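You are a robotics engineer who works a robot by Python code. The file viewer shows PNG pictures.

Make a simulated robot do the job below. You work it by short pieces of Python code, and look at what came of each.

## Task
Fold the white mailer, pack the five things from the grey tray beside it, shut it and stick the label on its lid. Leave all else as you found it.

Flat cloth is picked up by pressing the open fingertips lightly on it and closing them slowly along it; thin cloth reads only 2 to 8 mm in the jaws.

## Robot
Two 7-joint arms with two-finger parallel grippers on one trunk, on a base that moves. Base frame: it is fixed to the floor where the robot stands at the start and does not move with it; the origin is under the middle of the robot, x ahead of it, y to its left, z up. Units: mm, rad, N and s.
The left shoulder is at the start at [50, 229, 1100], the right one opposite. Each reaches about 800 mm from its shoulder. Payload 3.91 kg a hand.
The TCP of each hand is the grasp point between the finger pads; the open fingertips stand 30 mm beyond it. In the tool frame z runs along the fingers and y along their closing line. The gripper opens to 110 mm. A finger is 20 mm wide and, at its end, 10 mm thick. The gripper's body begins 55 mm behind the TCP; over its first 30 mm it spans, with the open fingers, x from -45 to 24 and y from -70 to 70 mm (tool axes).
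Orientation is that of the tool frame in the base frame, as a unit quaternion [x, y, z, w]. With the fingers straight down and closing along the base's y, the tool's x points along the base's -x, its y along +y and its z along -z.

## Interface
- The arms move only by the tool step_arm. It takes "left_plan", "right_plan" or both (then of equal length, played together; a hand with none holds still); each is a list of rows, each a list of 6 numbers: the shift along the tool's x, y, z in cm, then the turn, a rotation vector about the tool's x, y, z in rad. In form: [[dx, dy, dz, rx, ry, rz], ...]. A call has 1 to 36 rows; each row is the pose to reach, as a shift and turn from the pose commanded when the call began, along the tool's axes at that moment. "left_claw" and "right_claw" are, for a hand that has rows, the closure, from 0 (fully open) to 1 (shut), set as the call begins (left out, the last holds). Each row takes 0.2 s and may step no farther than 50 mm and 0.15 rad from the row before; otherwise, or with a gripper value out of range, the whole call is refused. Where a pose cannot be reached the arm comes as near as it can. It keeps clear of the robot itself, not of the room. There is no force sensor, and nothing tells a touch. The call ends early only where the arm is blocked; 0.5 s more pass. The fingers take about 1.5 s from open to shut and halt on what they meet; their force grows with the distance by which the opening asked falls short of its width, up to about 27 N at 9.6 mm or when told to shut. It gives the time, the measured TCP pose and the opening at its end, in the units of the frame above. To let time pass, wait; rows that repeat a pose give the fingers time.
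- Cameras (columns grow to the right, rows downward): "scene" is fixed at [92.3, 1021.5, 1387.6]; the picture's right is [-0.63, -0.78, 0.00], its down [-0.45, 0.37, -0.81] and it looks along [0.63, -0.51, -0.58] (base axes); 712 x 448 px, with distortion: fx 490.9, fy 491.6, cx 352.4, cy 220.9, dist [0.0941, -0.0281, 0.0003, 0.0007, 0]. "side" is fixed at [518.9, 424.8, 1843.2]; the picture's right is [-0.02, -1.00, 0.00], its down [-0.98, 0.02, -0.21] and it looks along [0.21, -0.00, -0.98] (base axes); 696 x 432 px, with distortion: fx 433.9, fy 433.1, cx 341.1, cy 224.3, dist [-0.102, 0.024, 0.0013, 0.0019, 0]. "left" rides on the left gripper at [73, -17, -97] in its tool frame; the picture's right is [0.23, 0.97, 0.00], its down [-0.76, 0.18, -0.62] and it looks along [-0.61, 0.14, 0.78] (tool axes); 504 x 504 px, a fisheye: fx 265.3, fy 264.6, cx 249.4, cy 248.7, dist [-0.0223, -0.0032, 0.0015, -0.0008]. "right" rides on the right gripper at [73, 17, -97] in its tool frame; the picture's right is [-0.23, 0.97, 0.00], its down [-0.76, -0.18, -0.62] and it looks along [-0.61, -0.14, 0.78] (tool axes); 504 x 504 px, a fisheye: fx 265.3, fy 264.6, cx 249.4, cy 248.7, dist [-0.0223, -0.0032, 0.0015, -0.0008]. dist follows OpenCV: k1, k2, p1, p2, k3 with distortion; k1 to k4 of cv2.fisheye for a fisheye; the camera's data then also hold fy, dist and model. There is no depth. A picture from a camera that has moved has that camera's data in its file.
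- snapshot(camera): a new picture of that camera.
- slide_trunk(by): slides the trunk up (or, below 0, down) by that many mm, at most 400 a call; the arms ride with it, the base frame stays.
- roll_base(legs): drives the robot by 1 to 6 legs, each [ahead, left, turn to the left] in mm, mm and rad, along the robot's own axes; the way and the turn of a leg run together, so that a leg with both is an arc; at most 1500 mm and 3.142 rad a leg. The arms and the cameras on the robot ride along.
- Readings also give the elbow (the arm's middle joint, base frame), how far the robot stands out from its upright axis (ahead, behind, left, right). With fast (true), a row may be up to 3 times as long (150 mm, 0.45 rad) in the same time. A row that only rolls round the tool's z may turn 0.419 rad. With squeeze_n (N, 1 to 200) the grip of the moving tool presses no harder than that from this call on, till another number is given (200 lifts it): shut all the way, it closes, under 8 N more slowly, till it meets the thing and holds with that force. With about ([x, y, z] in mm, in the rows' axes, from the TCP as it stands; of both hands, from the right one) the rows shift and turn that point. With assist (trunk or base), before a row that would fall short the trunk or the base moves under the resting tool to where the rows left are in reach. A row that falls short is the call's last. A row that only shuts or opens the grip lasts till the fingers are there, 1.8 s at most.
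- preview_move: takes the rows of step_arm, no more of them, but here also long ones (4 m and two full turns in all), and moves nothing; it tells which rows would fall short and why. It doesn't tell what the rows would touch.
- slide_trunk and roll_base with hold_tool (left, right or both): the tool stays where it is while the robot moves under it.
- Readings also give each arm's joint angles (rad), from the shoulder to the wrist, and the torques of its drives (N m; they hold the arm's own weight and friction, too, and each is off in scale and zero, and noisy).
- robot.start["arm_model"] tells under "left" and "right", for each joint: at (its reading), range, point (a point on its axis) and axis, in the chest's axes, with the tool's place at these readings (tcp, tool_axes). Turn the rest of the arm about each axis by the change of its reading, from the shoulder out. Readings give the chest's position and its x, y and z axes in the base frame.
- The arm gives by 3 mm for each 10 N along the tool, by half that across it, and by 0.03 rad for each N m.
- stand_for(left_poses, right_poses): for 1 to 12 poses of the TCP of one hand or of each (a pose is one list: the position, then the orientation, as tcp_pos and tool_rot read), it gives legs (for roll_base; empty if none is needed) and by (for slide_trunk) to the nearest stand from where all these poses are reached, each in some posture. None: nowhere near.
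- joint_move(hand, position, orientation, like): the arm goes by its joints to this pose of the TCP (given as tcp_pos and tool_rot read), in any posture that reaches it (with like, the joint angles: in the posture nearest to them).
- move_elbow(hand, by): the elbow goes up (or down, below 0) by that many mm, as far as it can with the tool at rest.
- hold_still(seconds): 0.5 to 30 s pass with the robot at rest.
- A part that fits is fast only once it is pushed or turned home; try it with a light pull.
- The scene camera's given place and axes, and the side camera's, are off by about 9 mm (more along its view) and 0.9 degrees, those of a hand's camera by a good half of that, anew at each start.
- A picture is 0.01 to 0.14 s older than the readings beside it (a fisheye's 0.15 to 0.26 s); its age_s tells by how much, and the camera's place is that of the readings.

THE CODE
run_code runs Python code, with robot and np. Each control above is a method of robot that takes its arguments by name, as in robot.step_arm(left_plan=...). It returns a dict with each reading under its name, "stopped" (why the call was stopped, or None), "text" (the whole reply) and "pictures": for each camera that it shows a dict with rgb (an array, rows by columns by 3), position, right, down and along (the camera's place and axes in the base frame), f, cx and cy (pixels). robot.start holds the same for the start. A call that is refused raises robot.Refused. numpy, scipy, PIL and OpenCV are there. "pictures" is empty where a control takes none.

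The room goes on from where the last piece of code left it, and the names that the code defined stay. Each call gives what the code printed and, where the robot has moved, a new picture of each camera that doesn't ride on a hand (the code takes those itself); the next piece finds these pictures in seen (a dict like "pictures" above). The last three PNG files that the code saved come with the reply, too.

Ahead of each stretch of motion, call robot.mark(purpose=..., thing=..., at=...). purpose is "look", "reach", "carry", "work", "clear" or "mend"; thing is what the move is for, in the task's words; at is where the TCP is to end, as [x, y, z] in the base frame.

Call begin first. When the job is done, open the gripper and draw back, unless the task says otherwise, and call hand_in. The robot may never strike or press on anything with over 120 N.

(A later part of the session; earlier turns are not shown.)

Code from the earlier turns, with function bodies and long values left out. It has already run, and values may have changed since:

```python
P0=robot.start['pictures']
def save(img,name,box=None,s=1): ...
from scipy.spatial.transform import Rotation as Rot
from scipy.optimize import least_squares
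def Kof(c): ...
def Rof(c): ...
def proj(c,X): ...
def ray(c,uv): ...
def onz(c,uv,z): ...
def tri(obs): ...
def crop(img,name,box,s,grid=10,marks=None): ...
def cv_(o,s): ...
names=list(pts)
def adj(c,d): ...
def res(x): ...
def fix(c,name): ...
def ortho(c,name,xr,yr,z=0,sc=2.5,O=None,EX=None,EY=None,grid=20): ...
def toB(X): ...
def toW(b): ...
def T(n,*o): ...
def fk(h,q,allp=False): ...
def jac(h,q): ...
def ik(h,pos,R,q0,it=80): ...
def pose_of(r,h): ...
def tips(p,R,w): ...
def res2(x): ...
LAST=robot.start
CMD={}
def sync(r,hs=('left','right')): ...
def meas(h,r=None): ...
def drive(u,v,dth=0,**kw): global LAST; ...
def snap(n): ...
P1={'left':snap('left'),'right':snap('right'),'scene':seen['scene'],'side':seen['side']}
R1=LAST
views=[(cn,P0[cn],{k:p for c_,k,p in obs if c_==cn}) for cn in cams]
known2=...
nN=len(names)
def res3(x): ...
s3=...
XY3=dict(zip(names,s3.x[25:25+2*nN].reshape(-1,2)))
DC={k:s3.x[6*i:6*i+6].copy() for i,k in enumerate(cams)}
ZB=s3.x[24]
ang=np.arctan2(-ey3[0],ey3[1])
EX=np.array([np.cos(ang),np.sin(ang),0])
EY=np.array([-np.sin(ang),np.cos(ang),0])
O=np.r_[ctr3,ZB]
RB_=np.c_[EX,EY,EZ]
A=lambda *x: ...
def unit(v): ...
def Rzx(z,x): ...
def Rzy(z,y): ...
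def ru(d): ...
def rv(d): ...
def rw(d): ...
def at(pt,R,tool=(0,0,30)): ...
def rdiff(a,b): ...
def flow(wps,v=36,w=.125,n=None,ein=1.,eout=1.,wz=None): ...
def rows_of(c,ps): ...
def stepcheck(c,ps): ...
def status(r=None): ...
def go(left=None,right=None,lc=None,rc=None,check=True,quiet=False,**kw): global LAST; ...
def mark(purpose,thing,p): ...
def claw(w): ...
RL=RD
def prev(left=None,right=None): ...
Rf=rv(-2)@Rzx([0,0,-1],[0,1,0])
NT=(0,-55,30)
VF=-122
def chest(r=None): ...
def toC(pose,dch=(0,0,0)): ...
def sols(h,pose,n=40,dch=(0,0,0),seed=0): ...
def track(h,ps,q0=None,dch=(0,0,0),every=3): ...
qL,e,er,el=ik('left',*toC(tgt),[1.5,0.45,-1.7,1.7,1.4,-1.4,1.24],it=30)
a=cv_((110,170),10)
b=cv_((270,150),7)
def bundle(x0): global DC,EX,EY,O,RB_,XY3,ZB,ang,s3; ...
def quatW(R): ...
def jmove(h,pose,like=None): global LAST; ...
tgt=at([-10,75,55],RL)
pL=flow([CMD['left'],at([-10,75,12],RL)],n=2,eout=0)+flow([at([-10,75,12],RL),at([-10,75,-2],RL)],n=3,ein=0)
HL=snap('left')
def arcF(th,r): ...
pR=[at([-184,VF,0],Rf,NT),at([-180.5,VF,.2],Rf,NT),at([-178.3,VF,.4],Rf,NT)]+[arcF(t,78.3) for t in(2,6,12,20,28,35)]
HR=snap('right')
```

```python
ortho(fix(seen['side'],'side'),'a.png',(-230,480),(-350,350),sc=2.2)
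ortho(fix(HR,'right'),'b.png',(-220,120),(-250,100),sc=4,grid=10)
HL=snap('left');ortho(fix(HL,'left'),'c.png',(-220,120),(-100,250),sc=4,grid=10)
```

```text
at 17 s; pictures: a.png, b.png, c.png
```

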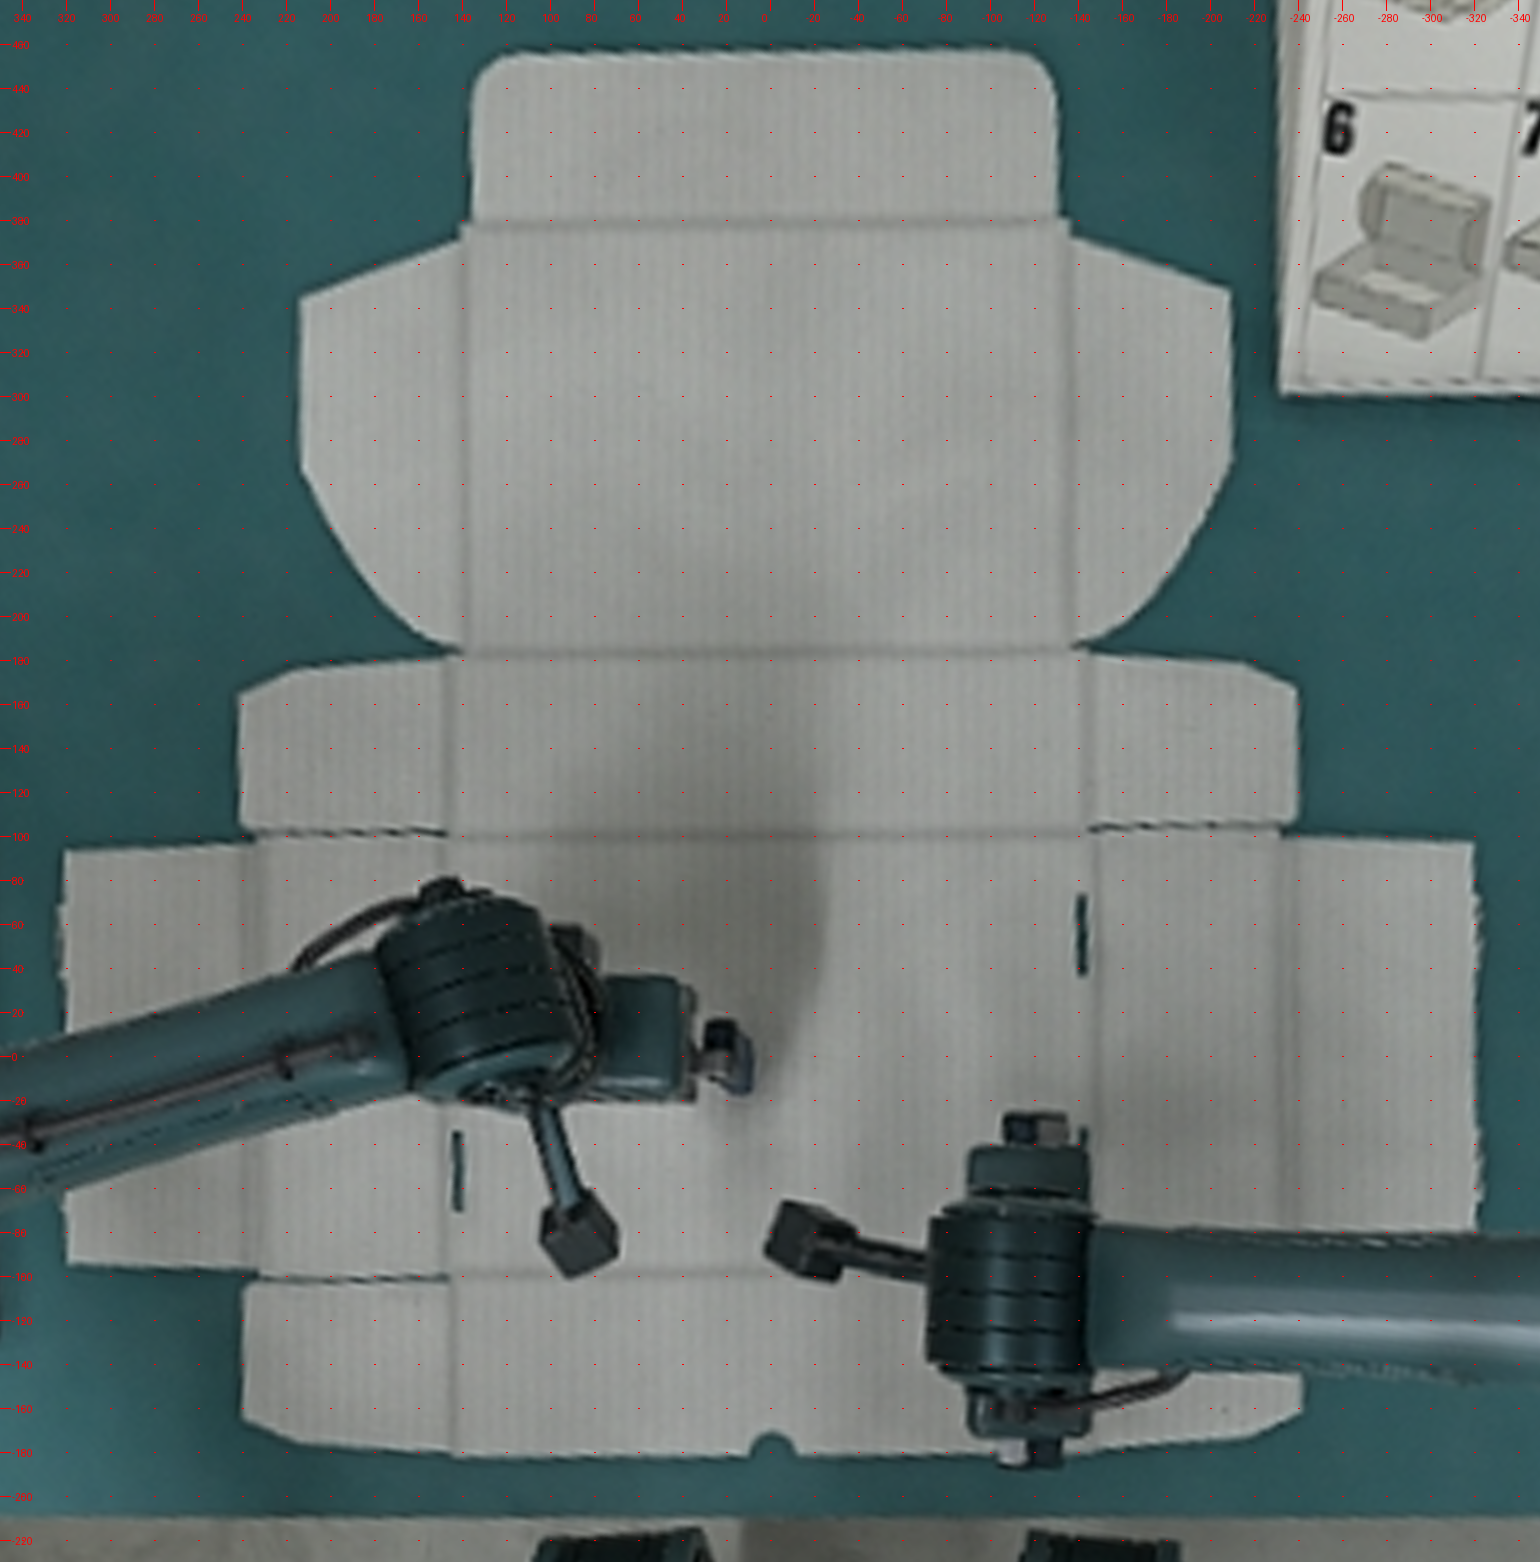

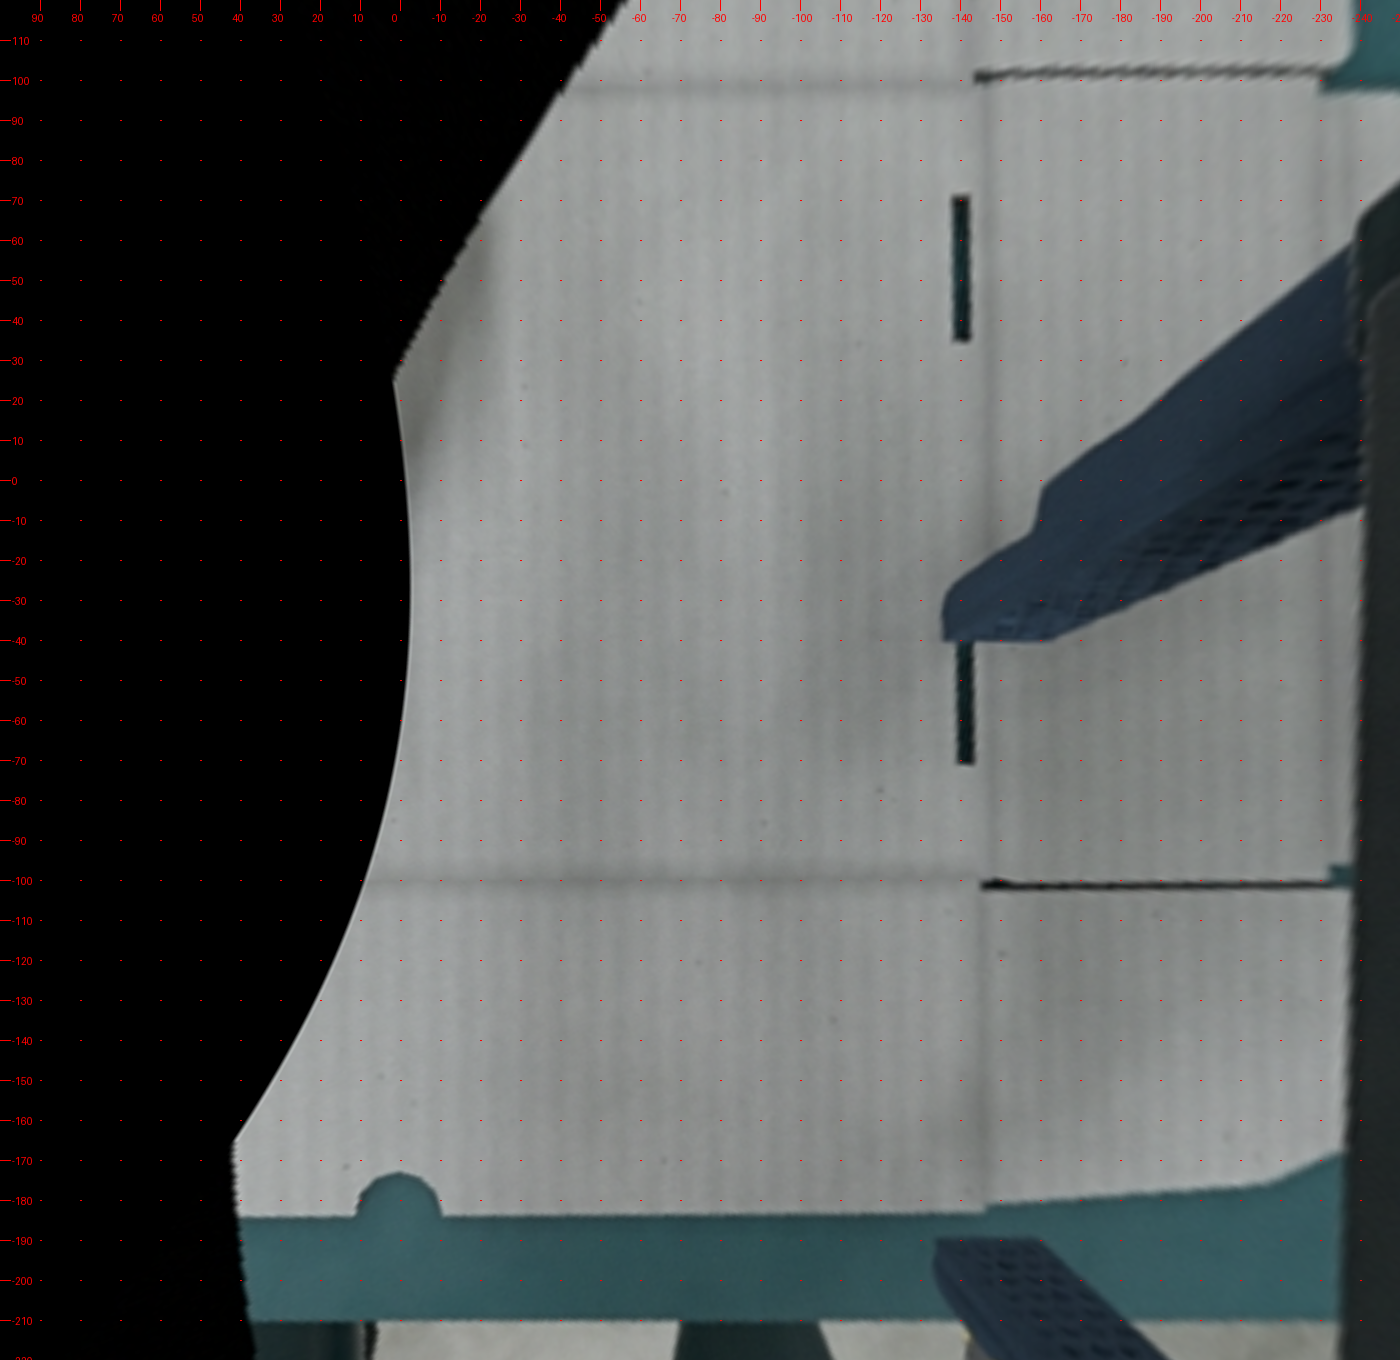

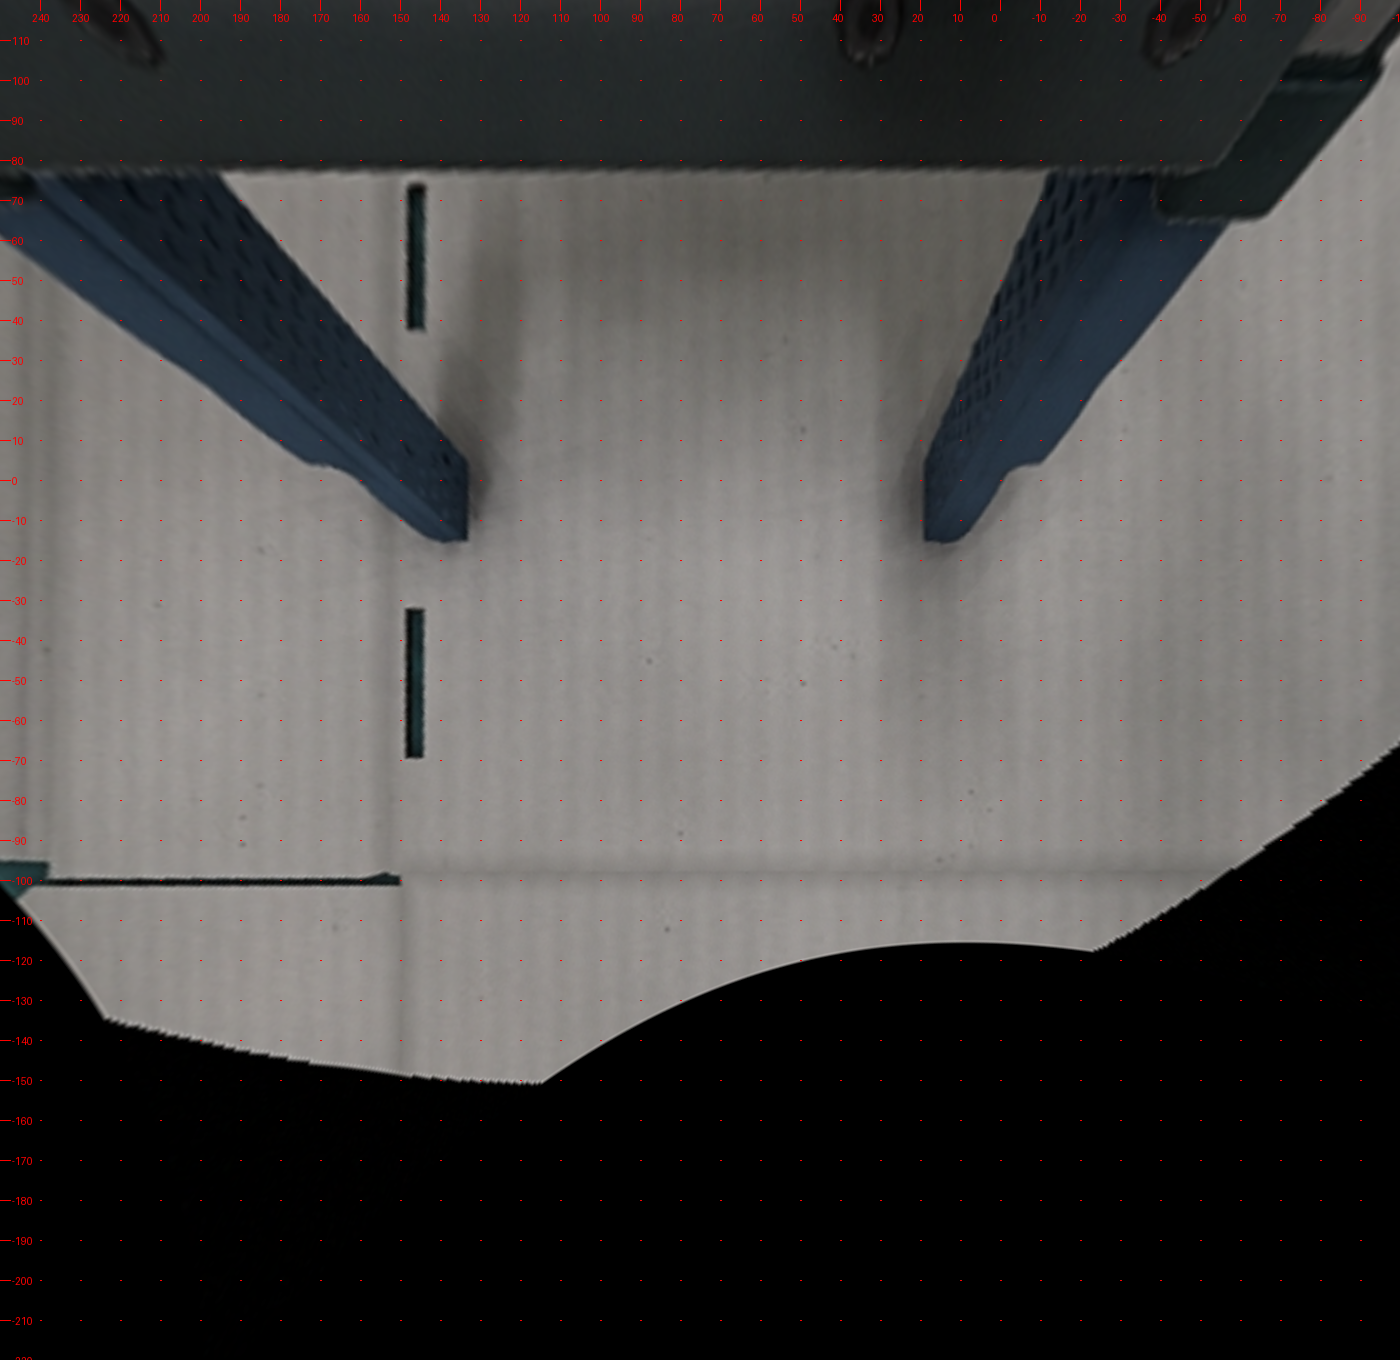

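```python
TB,BD=1.9,4.1   # fingertip readings on the table and on the board
def tipfold(Hp,d,L,W0,beta,Rbase,press=16,sgn=1):
    """Hp hinge point (under the hand), d unit vector from free edge to hinge, L panel length, W0 opening at start.
    Rbase: upright tool pose; sgn=+1 if tool +y points along d. Returns commanded pose for a tip of beta degrees."""
    d=unit(d);up=A(0,0,1);ax=np.cross(up,d)  # + turn about ax lowers the d side
    Po=np.array([Hp[0],Hp[1],BD])+d*(W0-L+9.5)
    b=np.radians(beta);y=d*np.cos(b)-up*np.sin(b);z=-d*np.sin(b)-up*np.cos(b)
    Fp=Po-9.5*y;Hh=np.array([Hp[0],Hp[1],BD-1.5]);e=Fp-Hh
    W=e@y+np.sqrt((e@y)**2-e@e+L*L)
    tcp=Fp-y*W/2-30*z;F=up*press
    defl=.3*(F@z)*z+.15*(F-(F@z)*z);dr=.03*press*((Po-tcp)@d)/1000
    N_=Fp-y*W-Hh
    return (tcp-defl,Rot.from_rotvec(ax*(b+dr)).as_matrix()@Rbase),W,np.degrees(np.arctan2(N_[2],-N_@d))
R0=Rzx([0,0,-1],[0,1,0]);Hp=A(-98.7,VF,0)
for b_ in(-1.2,3,10,20,32): 
    ps,W,th=tipfold(Hp,[1,0,0],82.5,109.5,b_,R0);print(b_,ps[0].round(1),round(W,1),round(th,1))
Rf2=rv(-2.3)@R0
p1=flow([CMD['right'],at([-185,VF,14],Rf2,NT),at([-185,VF,.6],Rf2,NT)],n=4)+[at([-182.5,VF,.6],Rf2,NT),at([-180,VF,.6],Rf2,NT)]
p1+=[tipfold(Hp+[.7,0,0],[1,0,0],82.5,109.5,-1.6,R0)[0]]*1
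mark('mend','white mailer front wall',p1[-1][0]);go(right=p1)
HR=snap('right');crop(HR['rgb'],'a.png',(110,150,400,300),5)
```

```text
-1.2 [-127.  -122.    27.9] 109.5 -0.7
3 [-124.8 -122.    32.6] 109.3 5.4
10 [-120.1 -122.    40. ] 108.3 15.4
20 [-111.3 -122.    49.1] 105.6 29.7
32 [ -98.1 -122.    57.1] 100.5 46.5
right 7 rows; step [18.419  0.043] | every row is in reach
left tcp [-9.6 74.  34.8] err [ 0.4 -1.   6.8] rot err [-0.001 -0.008  0.004] w 110.0 q [ 1.42  0.47 -1.69  1.7   1.4  -1.4   1.26] elb [-122.  349.  278.]
right tcp [-129.1 -120.2   32.2] err [-2.6  1.8  4.7] rot err [ 0.003 -0.022 -0.007] w 108.5 q [ 1.66  0.63 -2.04  2.21 -1.79  1.19  0.04] elb [-142. -399.  337.]
t 19.3 stopped None chest [-453.   -1.  323.]
at 19 s; pictures: scene, side, a.png
```

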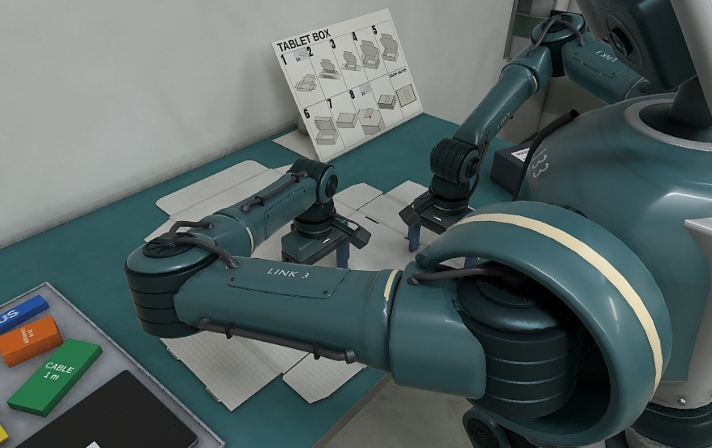

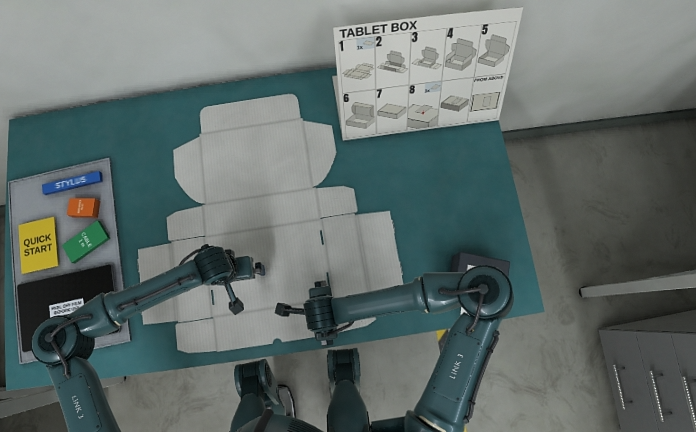

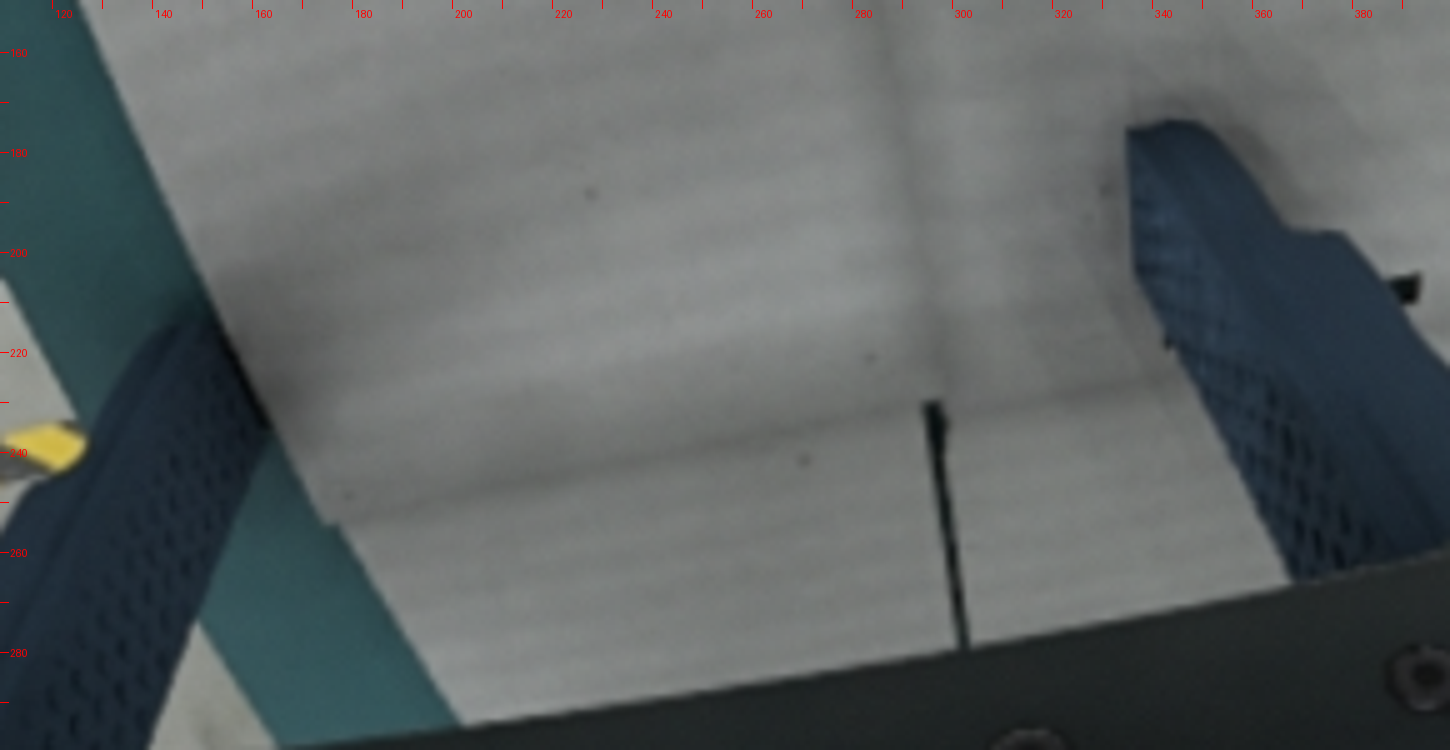

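```python
Hq=Hp+[.3,0,0]
p2=[tipfold(Hq,[1,0,0],82.5,108,b_,R0)[0] for b_ in(-1.6,-1.6,-1.4,0,2.5,6,10,14)]
mark('work','white mailer front wall',p2[-1][0]);go(right=p2,rc=claw(94),squeeze_n=12)
HR=snap('right');save(HR['rgb'],'b.png',None,2)
```

```text
right 8 rows; step [5.004 0.068] | every row is in reach
left tcp [-9.6 74.  34.8] err [ 0.4 -1.   6.8] rot err [-0.    -0.006  0.004] w 110.0 q [ 1.42  0.47 -1.69  1.7   1.41 -1.4   1.26] elb [-122.  349.  278.]
right tcp [-118.1 -121.9   48.8] err [-0.8  0.1  5.1] rot err [ 0.001 -0.026 -0.002] w 104.5 q [ 1.64  0.61 -1.96  2.01 -1.42  1.28 -0.25] elb [-138. -395.  334.]
t 21.4 stopped None chest [-452.   -1.  323.]
at 22 s; pictures: scene, side, b.png
```

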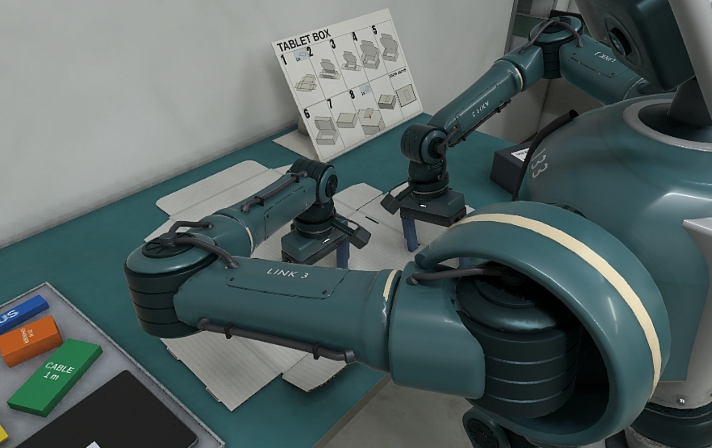

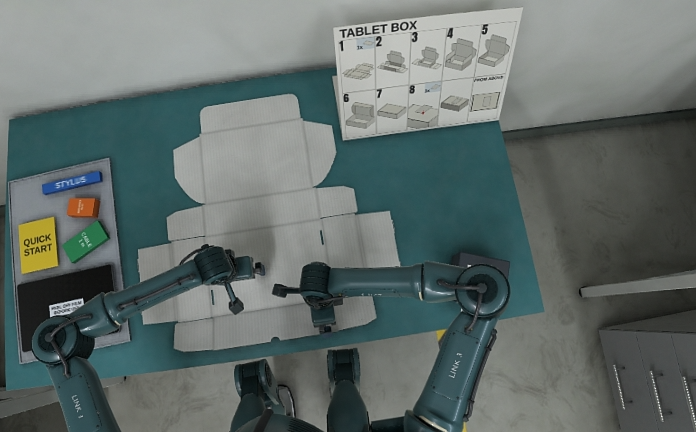

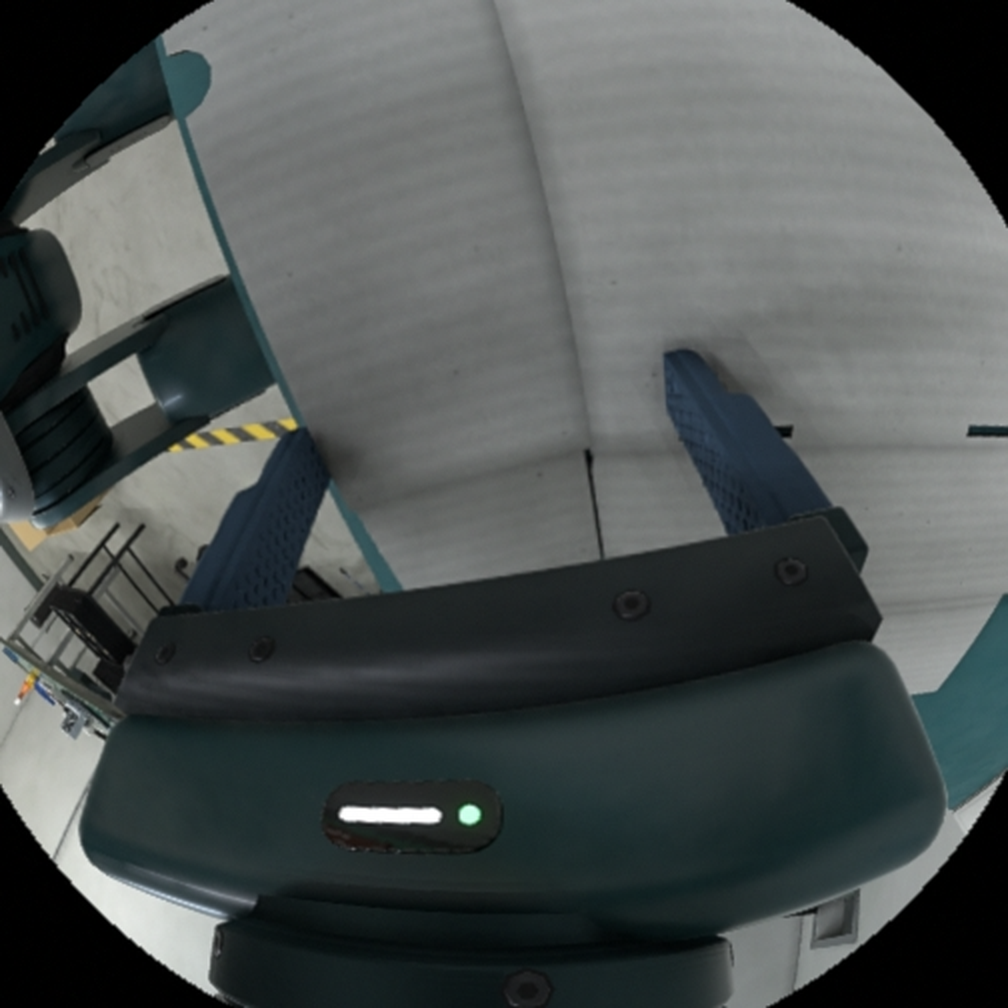

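```python
out=[tipfold(Hq,[1,0,0],82.5,107,b_,R0) for b_ in(18,24,30,36,41)]
p3=[o[0] for o in out];print([(round(o[1]),round(o[2])) for o in out])
N2=(0,-43,30)
e0=p3[-1][0]+p3[-1][1]@N2;print(e0)
w2=[p3[-1],at([e0[0]+1.5,VF,e0[2]+3.5],rv(34)@R0,N2),at([e0[0]+6,VF,e0[2]+4],rv(20)@R0,N2),at([-121,VF,72],rv(6)@R0,N2),at([-101,VF,72],R0,N2),at([-73,VF,69],R0,N2)]
p4=flow(w2,v=14,w=.12,ein=.6)
for p,R in p4: print((p+R@N2).round(1),(p+R@[0,53,30]).round(1))
prev(None,p3+p4)
```

```text
[(104, 26), (102, 35), (100, 43), (97, 51), (94, 58)]
[-140.721 -122.      66.278]
[-139.9 -122.    68.8] [ -63.2 -122.    11. ]
[-138.4 -122.    70.2] [ -55.8 -122.    21.3]
[-136.6 -122.    70.2] [ -49.1 -122.    30.8]
[-133.4 -122.    70.5] [ -42.1 -122.    41.1]
[-128.1 -122.    71.4] [ -34.  -122.    52.3]
[-119.2 -122.    72. ] [ -23.6 -122.    63.6]
[-104.6 -122.    72. ] [  -8.6 -122.    71.4]
[ -91.4 -122.    71.9] [   4.6 -122.    71.9]
[ -78.5 -122.    70.4] [  17.5 -122.    70.4]
[ -73. -122.   69.] [  23. -122.   69.]
right 15 rows; step [13.004  0.112] | every row is in reach
at 24 s; pictures: scene, side
```

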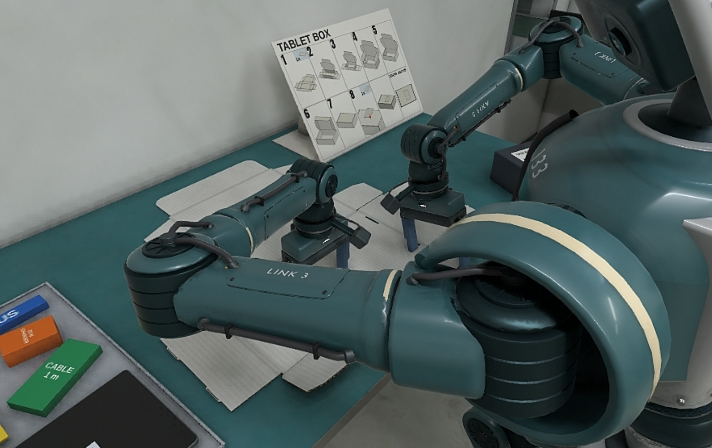

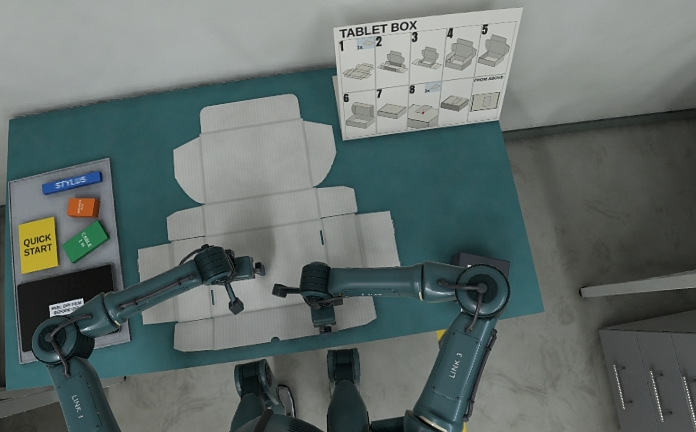

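```python
w2=[p3[-1],at([-138.5,VF,71],rv(35)@R0,N2),at([-133,VF,74],rv(25)@R0,N2),at([-123,VF,77],rv(12)@R0,N2),at([-112,VF,78],rv(3)@R0,N2),at([-100,VF,76.5],R0,N2),at([-71.5,VF,71],R0,N2)]
p4=flow(w2,v=14,w=.12,ein=.6)
mark('work','white mailer front wall',p4[-1][0]);go(right=p3+p4,rc=claw(86))
HR=snap('right');save(HR['rgb'],'b.png',None,2)
```

```text
right 15 rows; step [12.924  0.111] | every row is in reach
left tcp [-9.5 74.  34.8] err [ 0.5 -1.   6.8] rot err [-0.    -0.004  0.004] w 110.0 q [ 1.42  0.47 -1.69  1.7   1.4  -1.4   1.26] elb [-116.  349.  280.]
right tcp [ -27.3 -121.1  100.6] err [ 1.2  0.9 -0.4] rot err [-0.001  0.001 -0.001] w 85.4 q [ 1.77  0.59 -1.92  1.88 -1.48  1.3  -0.32] elb [-141. -386.  370.]
t 29.3 stopped None chest [-451.   -2.  323.]
at 29 s; pictures: scene, side, b.png
```

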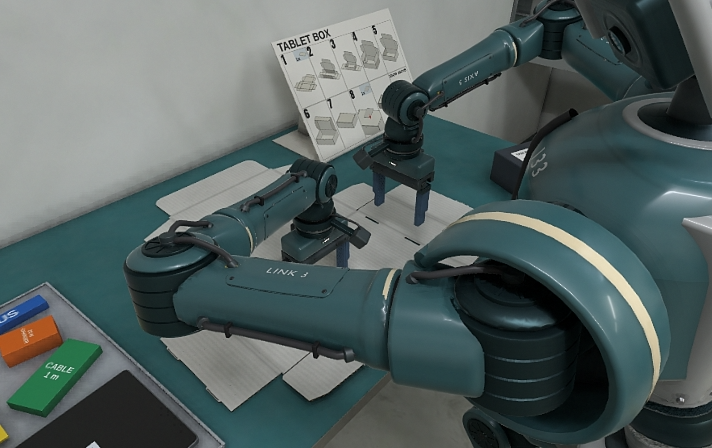

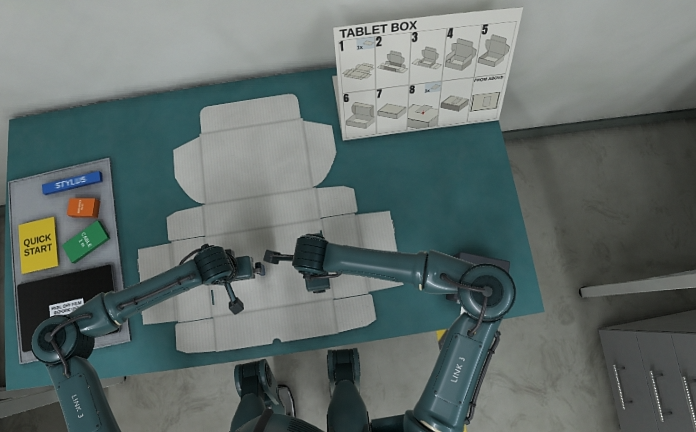

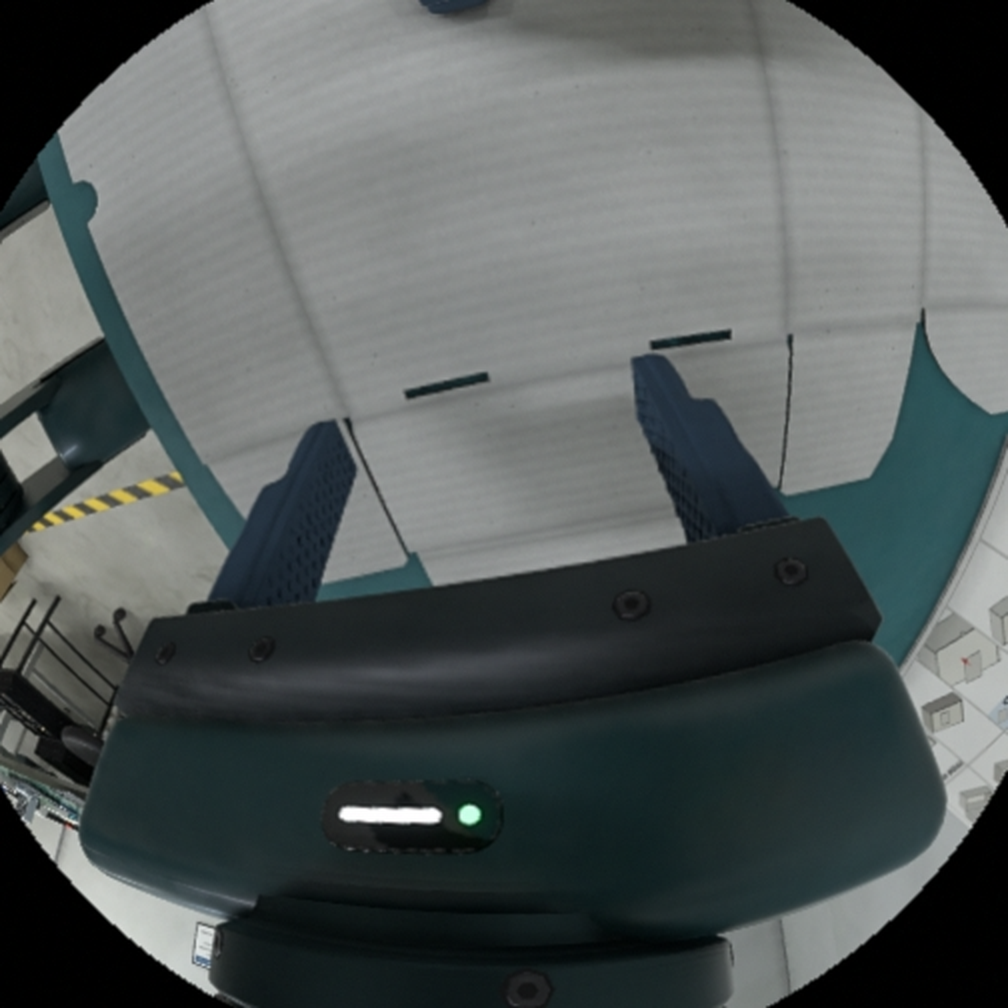

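```python
HL=snap('left')
ortho(fix(seen['scene'],'scene'),'a.png',(-220,0),(100,340),z=3,sc=5,grid=10)
ortho(fix(HR,'right'),'b.png',(-220,200),(-280,50),z=3,sc=3.5,grid=10)
ortho(fix(seen['side'],'side'),'c.png',(-230,200),(-350,350),z=3,sc=2.5,grid=10)
```

```text
at 29 s; pictures: a.png, b.png, c.png
```

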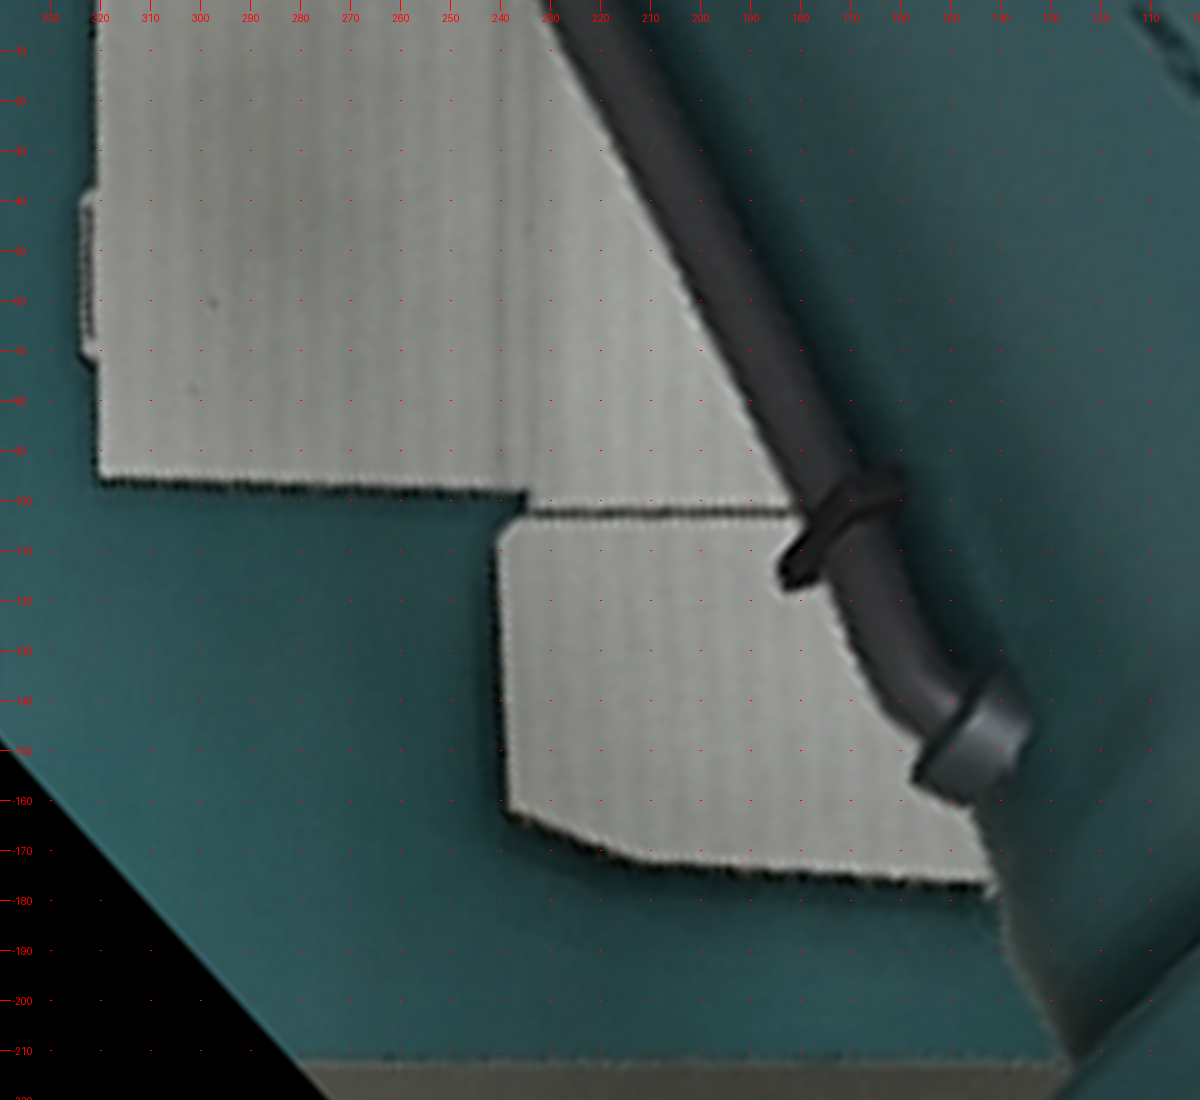

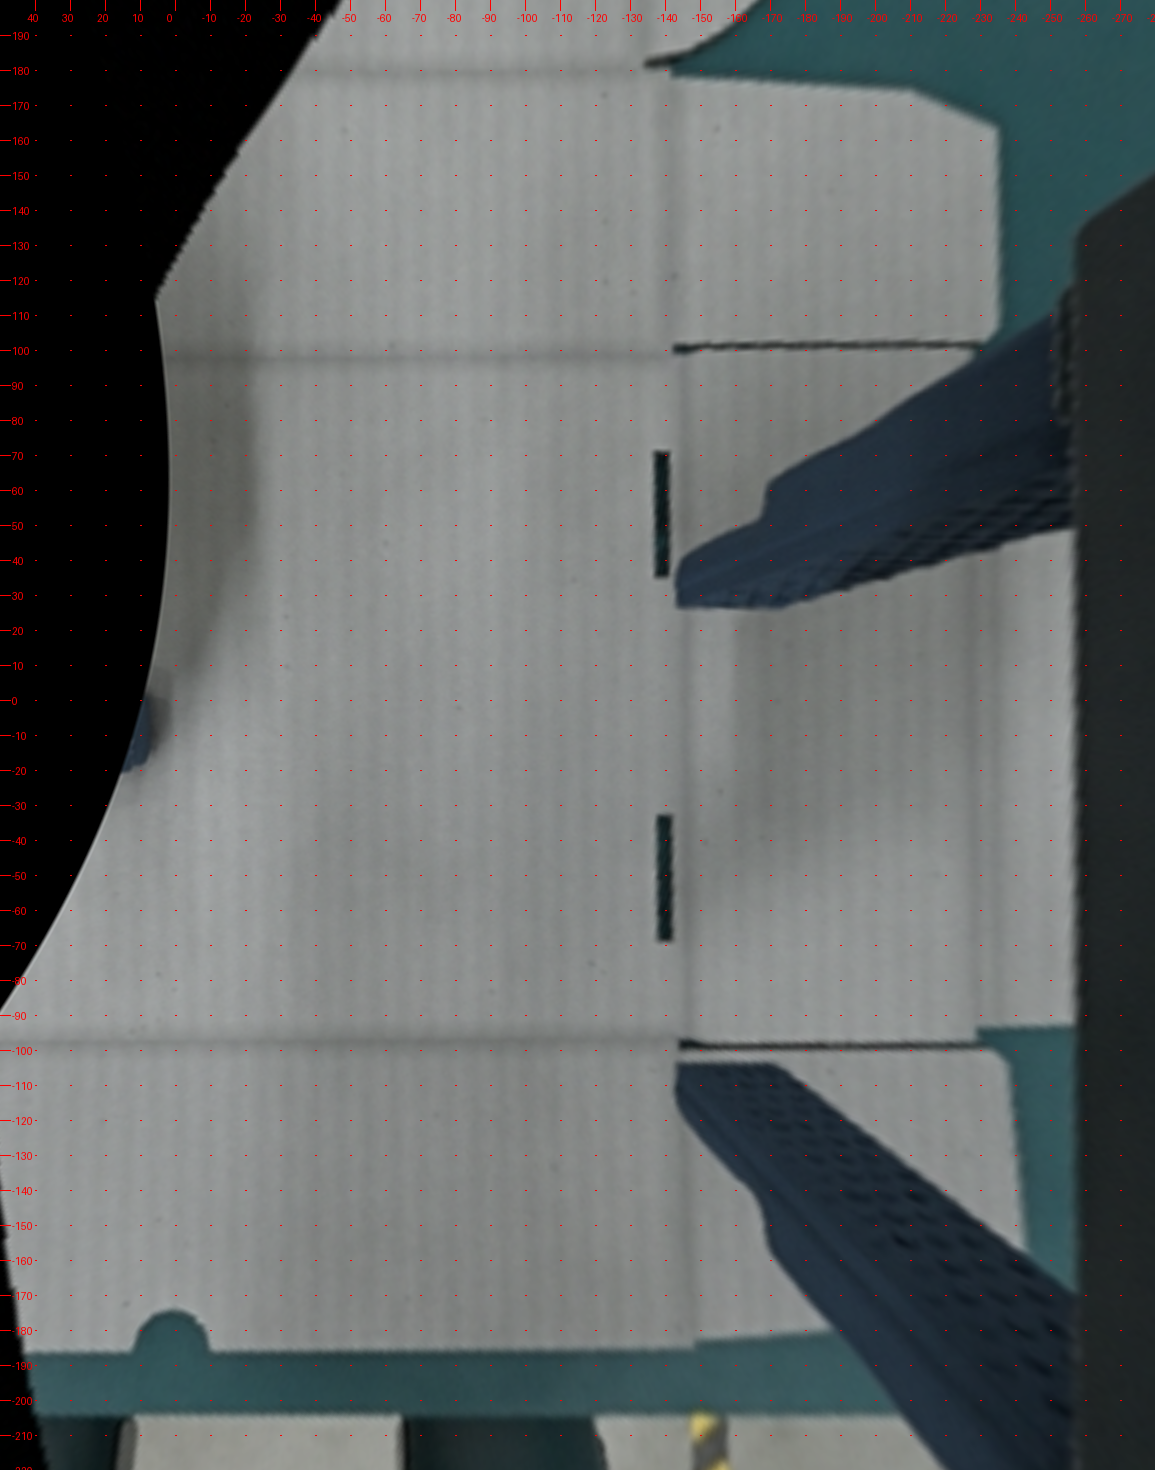

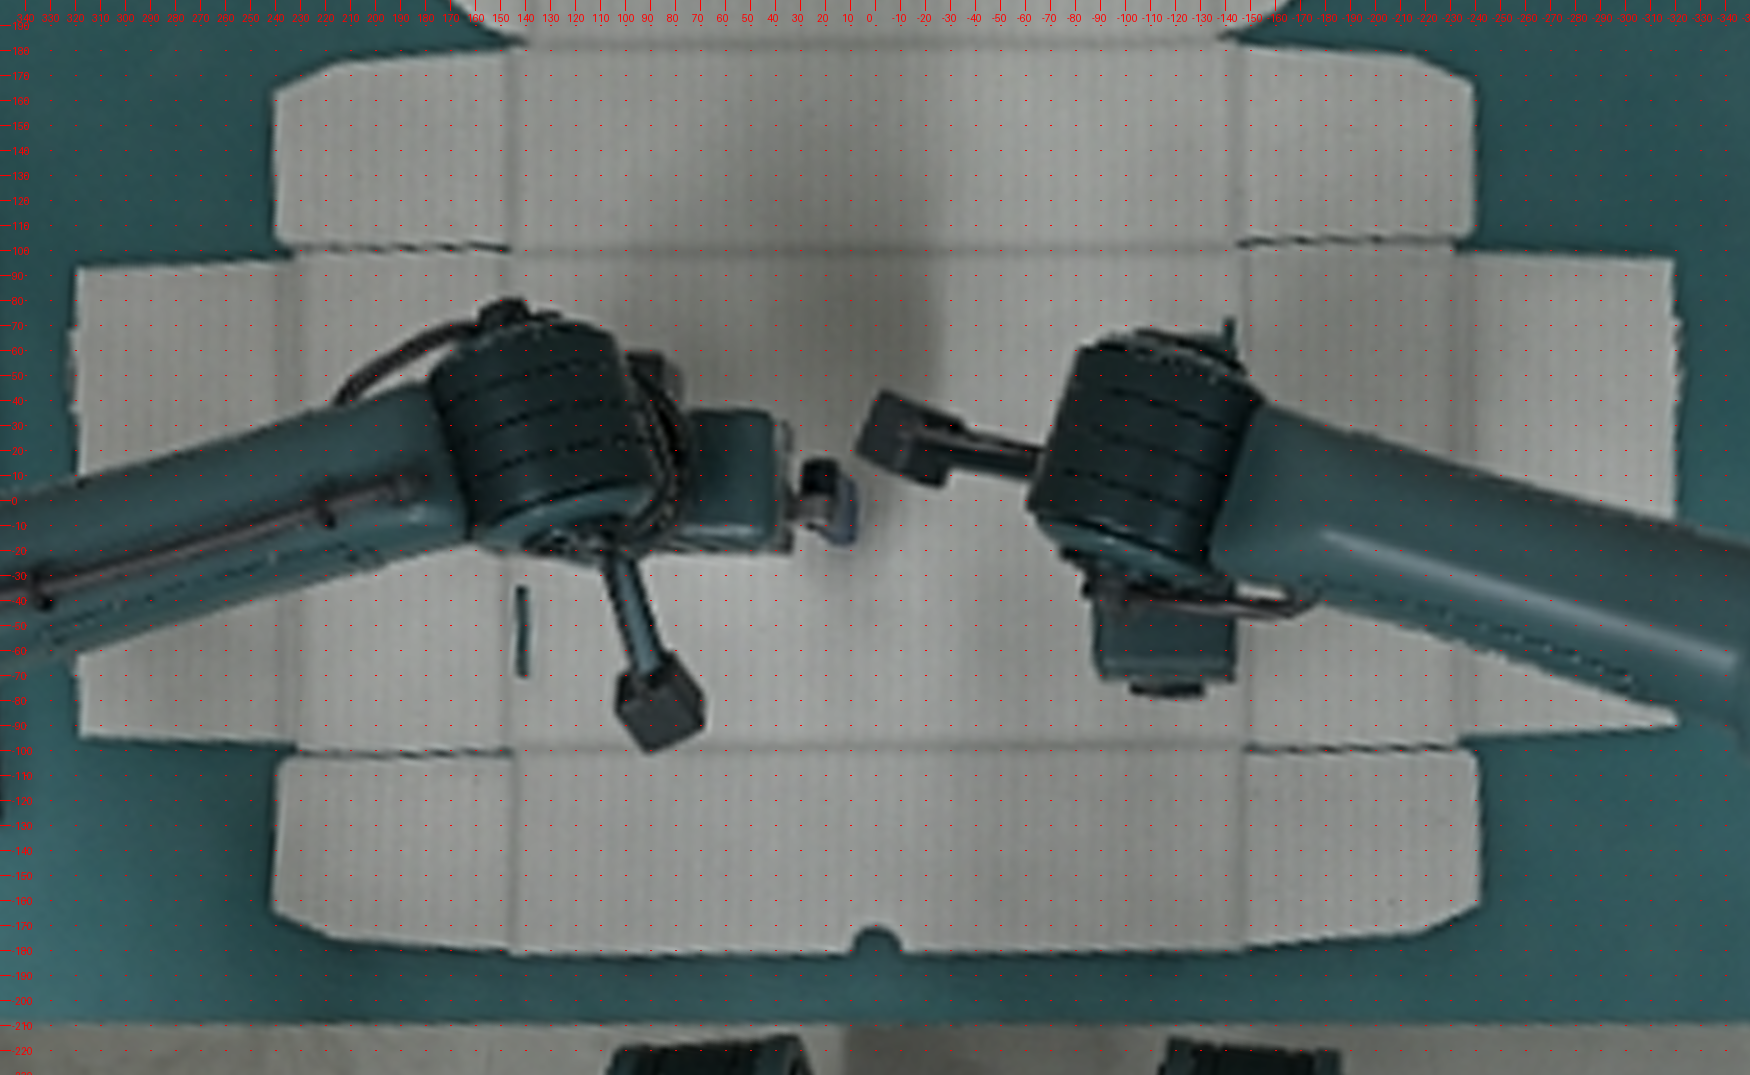

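```python
Hq=A(-97.9,VF,0)
land=tipfold(Hq+[-1.5,0,0],[1,0,0],82.5,109.5,-1.4,R0)[0]
print((land[0]+land[1]@NT).round(1))
p1=flow([CMD['right'],(land[0]+[6,0,45],land[1]),(land[0]+[-.5,0,14],land[1])],v=34,eout=.8)+[(land[0]+[-.3,0,6],land[1]),land]
out=[tipfold(Hq,[1,0,0],82.5,107.5,b_,R0) for b_ in(-1.4,-1,2,7,13,19,25,31,37,42)]
p3=[o[0] for o in out]
C2=(0,-43,24.5)
def edge(th,r=81.5): t=np.radians(th);return [Hq[0]-r*np.cos(t)-1,VF,2.6+r*np.sin(t)]
print((p3[-1][0]+p3[-1][1]@C2).round(1),edge(63),out[-1][1:])
w2=[p3[-1],at(edge(67,80.5),rv(35)@R0,C2),at(edge(72,80),rv(24)@R0,C2),at(edge(79,79.5),rv(12)@R0,C2),at(edge(86,79),rv(3)@R0,C2),at([-90,VF,72],R0,N2),at([-71,VF,68],R0,N2)]
p4=flow(w2,v=14,w=.12,ein=.5)
if prev(None,p1+p3+p4):
    mark('mend','white mailer front wall',p1[-1][0]);go(right=p1,rc=0,check=False)
    mark('work','white mailer front wall',p4[-1][0]);go(right=p3+p4,rc=claw(86),check=False)
    HR=snap('right');save(HR['rgb'],'b.png',None,2)
```

```text
[-183.  -122.    -1.9]
[-134.7 -122.    71.6] [np.float64(-135.90022572877308), -122, np.float64(75.21703172135197)] (np.float64(94.00572930173266), np.float64(59.05742250799312))
right 26 rows; step [33.321  0.117] | every row is in reach
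left tcp [-9.6 74.  34.8] err [ 0.4 -1.   6.8] rot err [-0.    -0.006  0.004] w 110.0 q [ 1.42  0.47 -1.69  1.7   1.4  -1.4   1.26] elb [-116.  349.  280.]
right tcp [-127.3 -121.7   33.7] err [0.6 0.3 6. ] rot err [-0.001 -0.021 -0.004] w 108.6 q [ 1.67  0.62 -2.06  2.21 -1.78  1.18  0.04] elb [-142. -395.  341.]
t 31.0 stopped None chest [-451.   -2.  323.]
left tcp [-9.5 74.  34.8] err [ 0.5 -1.   6.8] rot err [-0.    -0.004  0.004] w 110.0 q [ 1.42  0.47 -1.69  1.71  1.41 -1.4   1.26] elb [-116.  349.  280.]
right tcp [ -29.9 -121.2   97.6] err [-1.9  0.8 -0.4] rot err [0.    0.003 0.   ] w 87.4 q [ 1.78  0.58 -1.94  1.88 -1.47  1.28 -0.32] elb [-140. -387.  375.]
t 40.0 stopped None chest [-453.   -2.  322.]
at 40 s; pictures: scene, side, b.png
```

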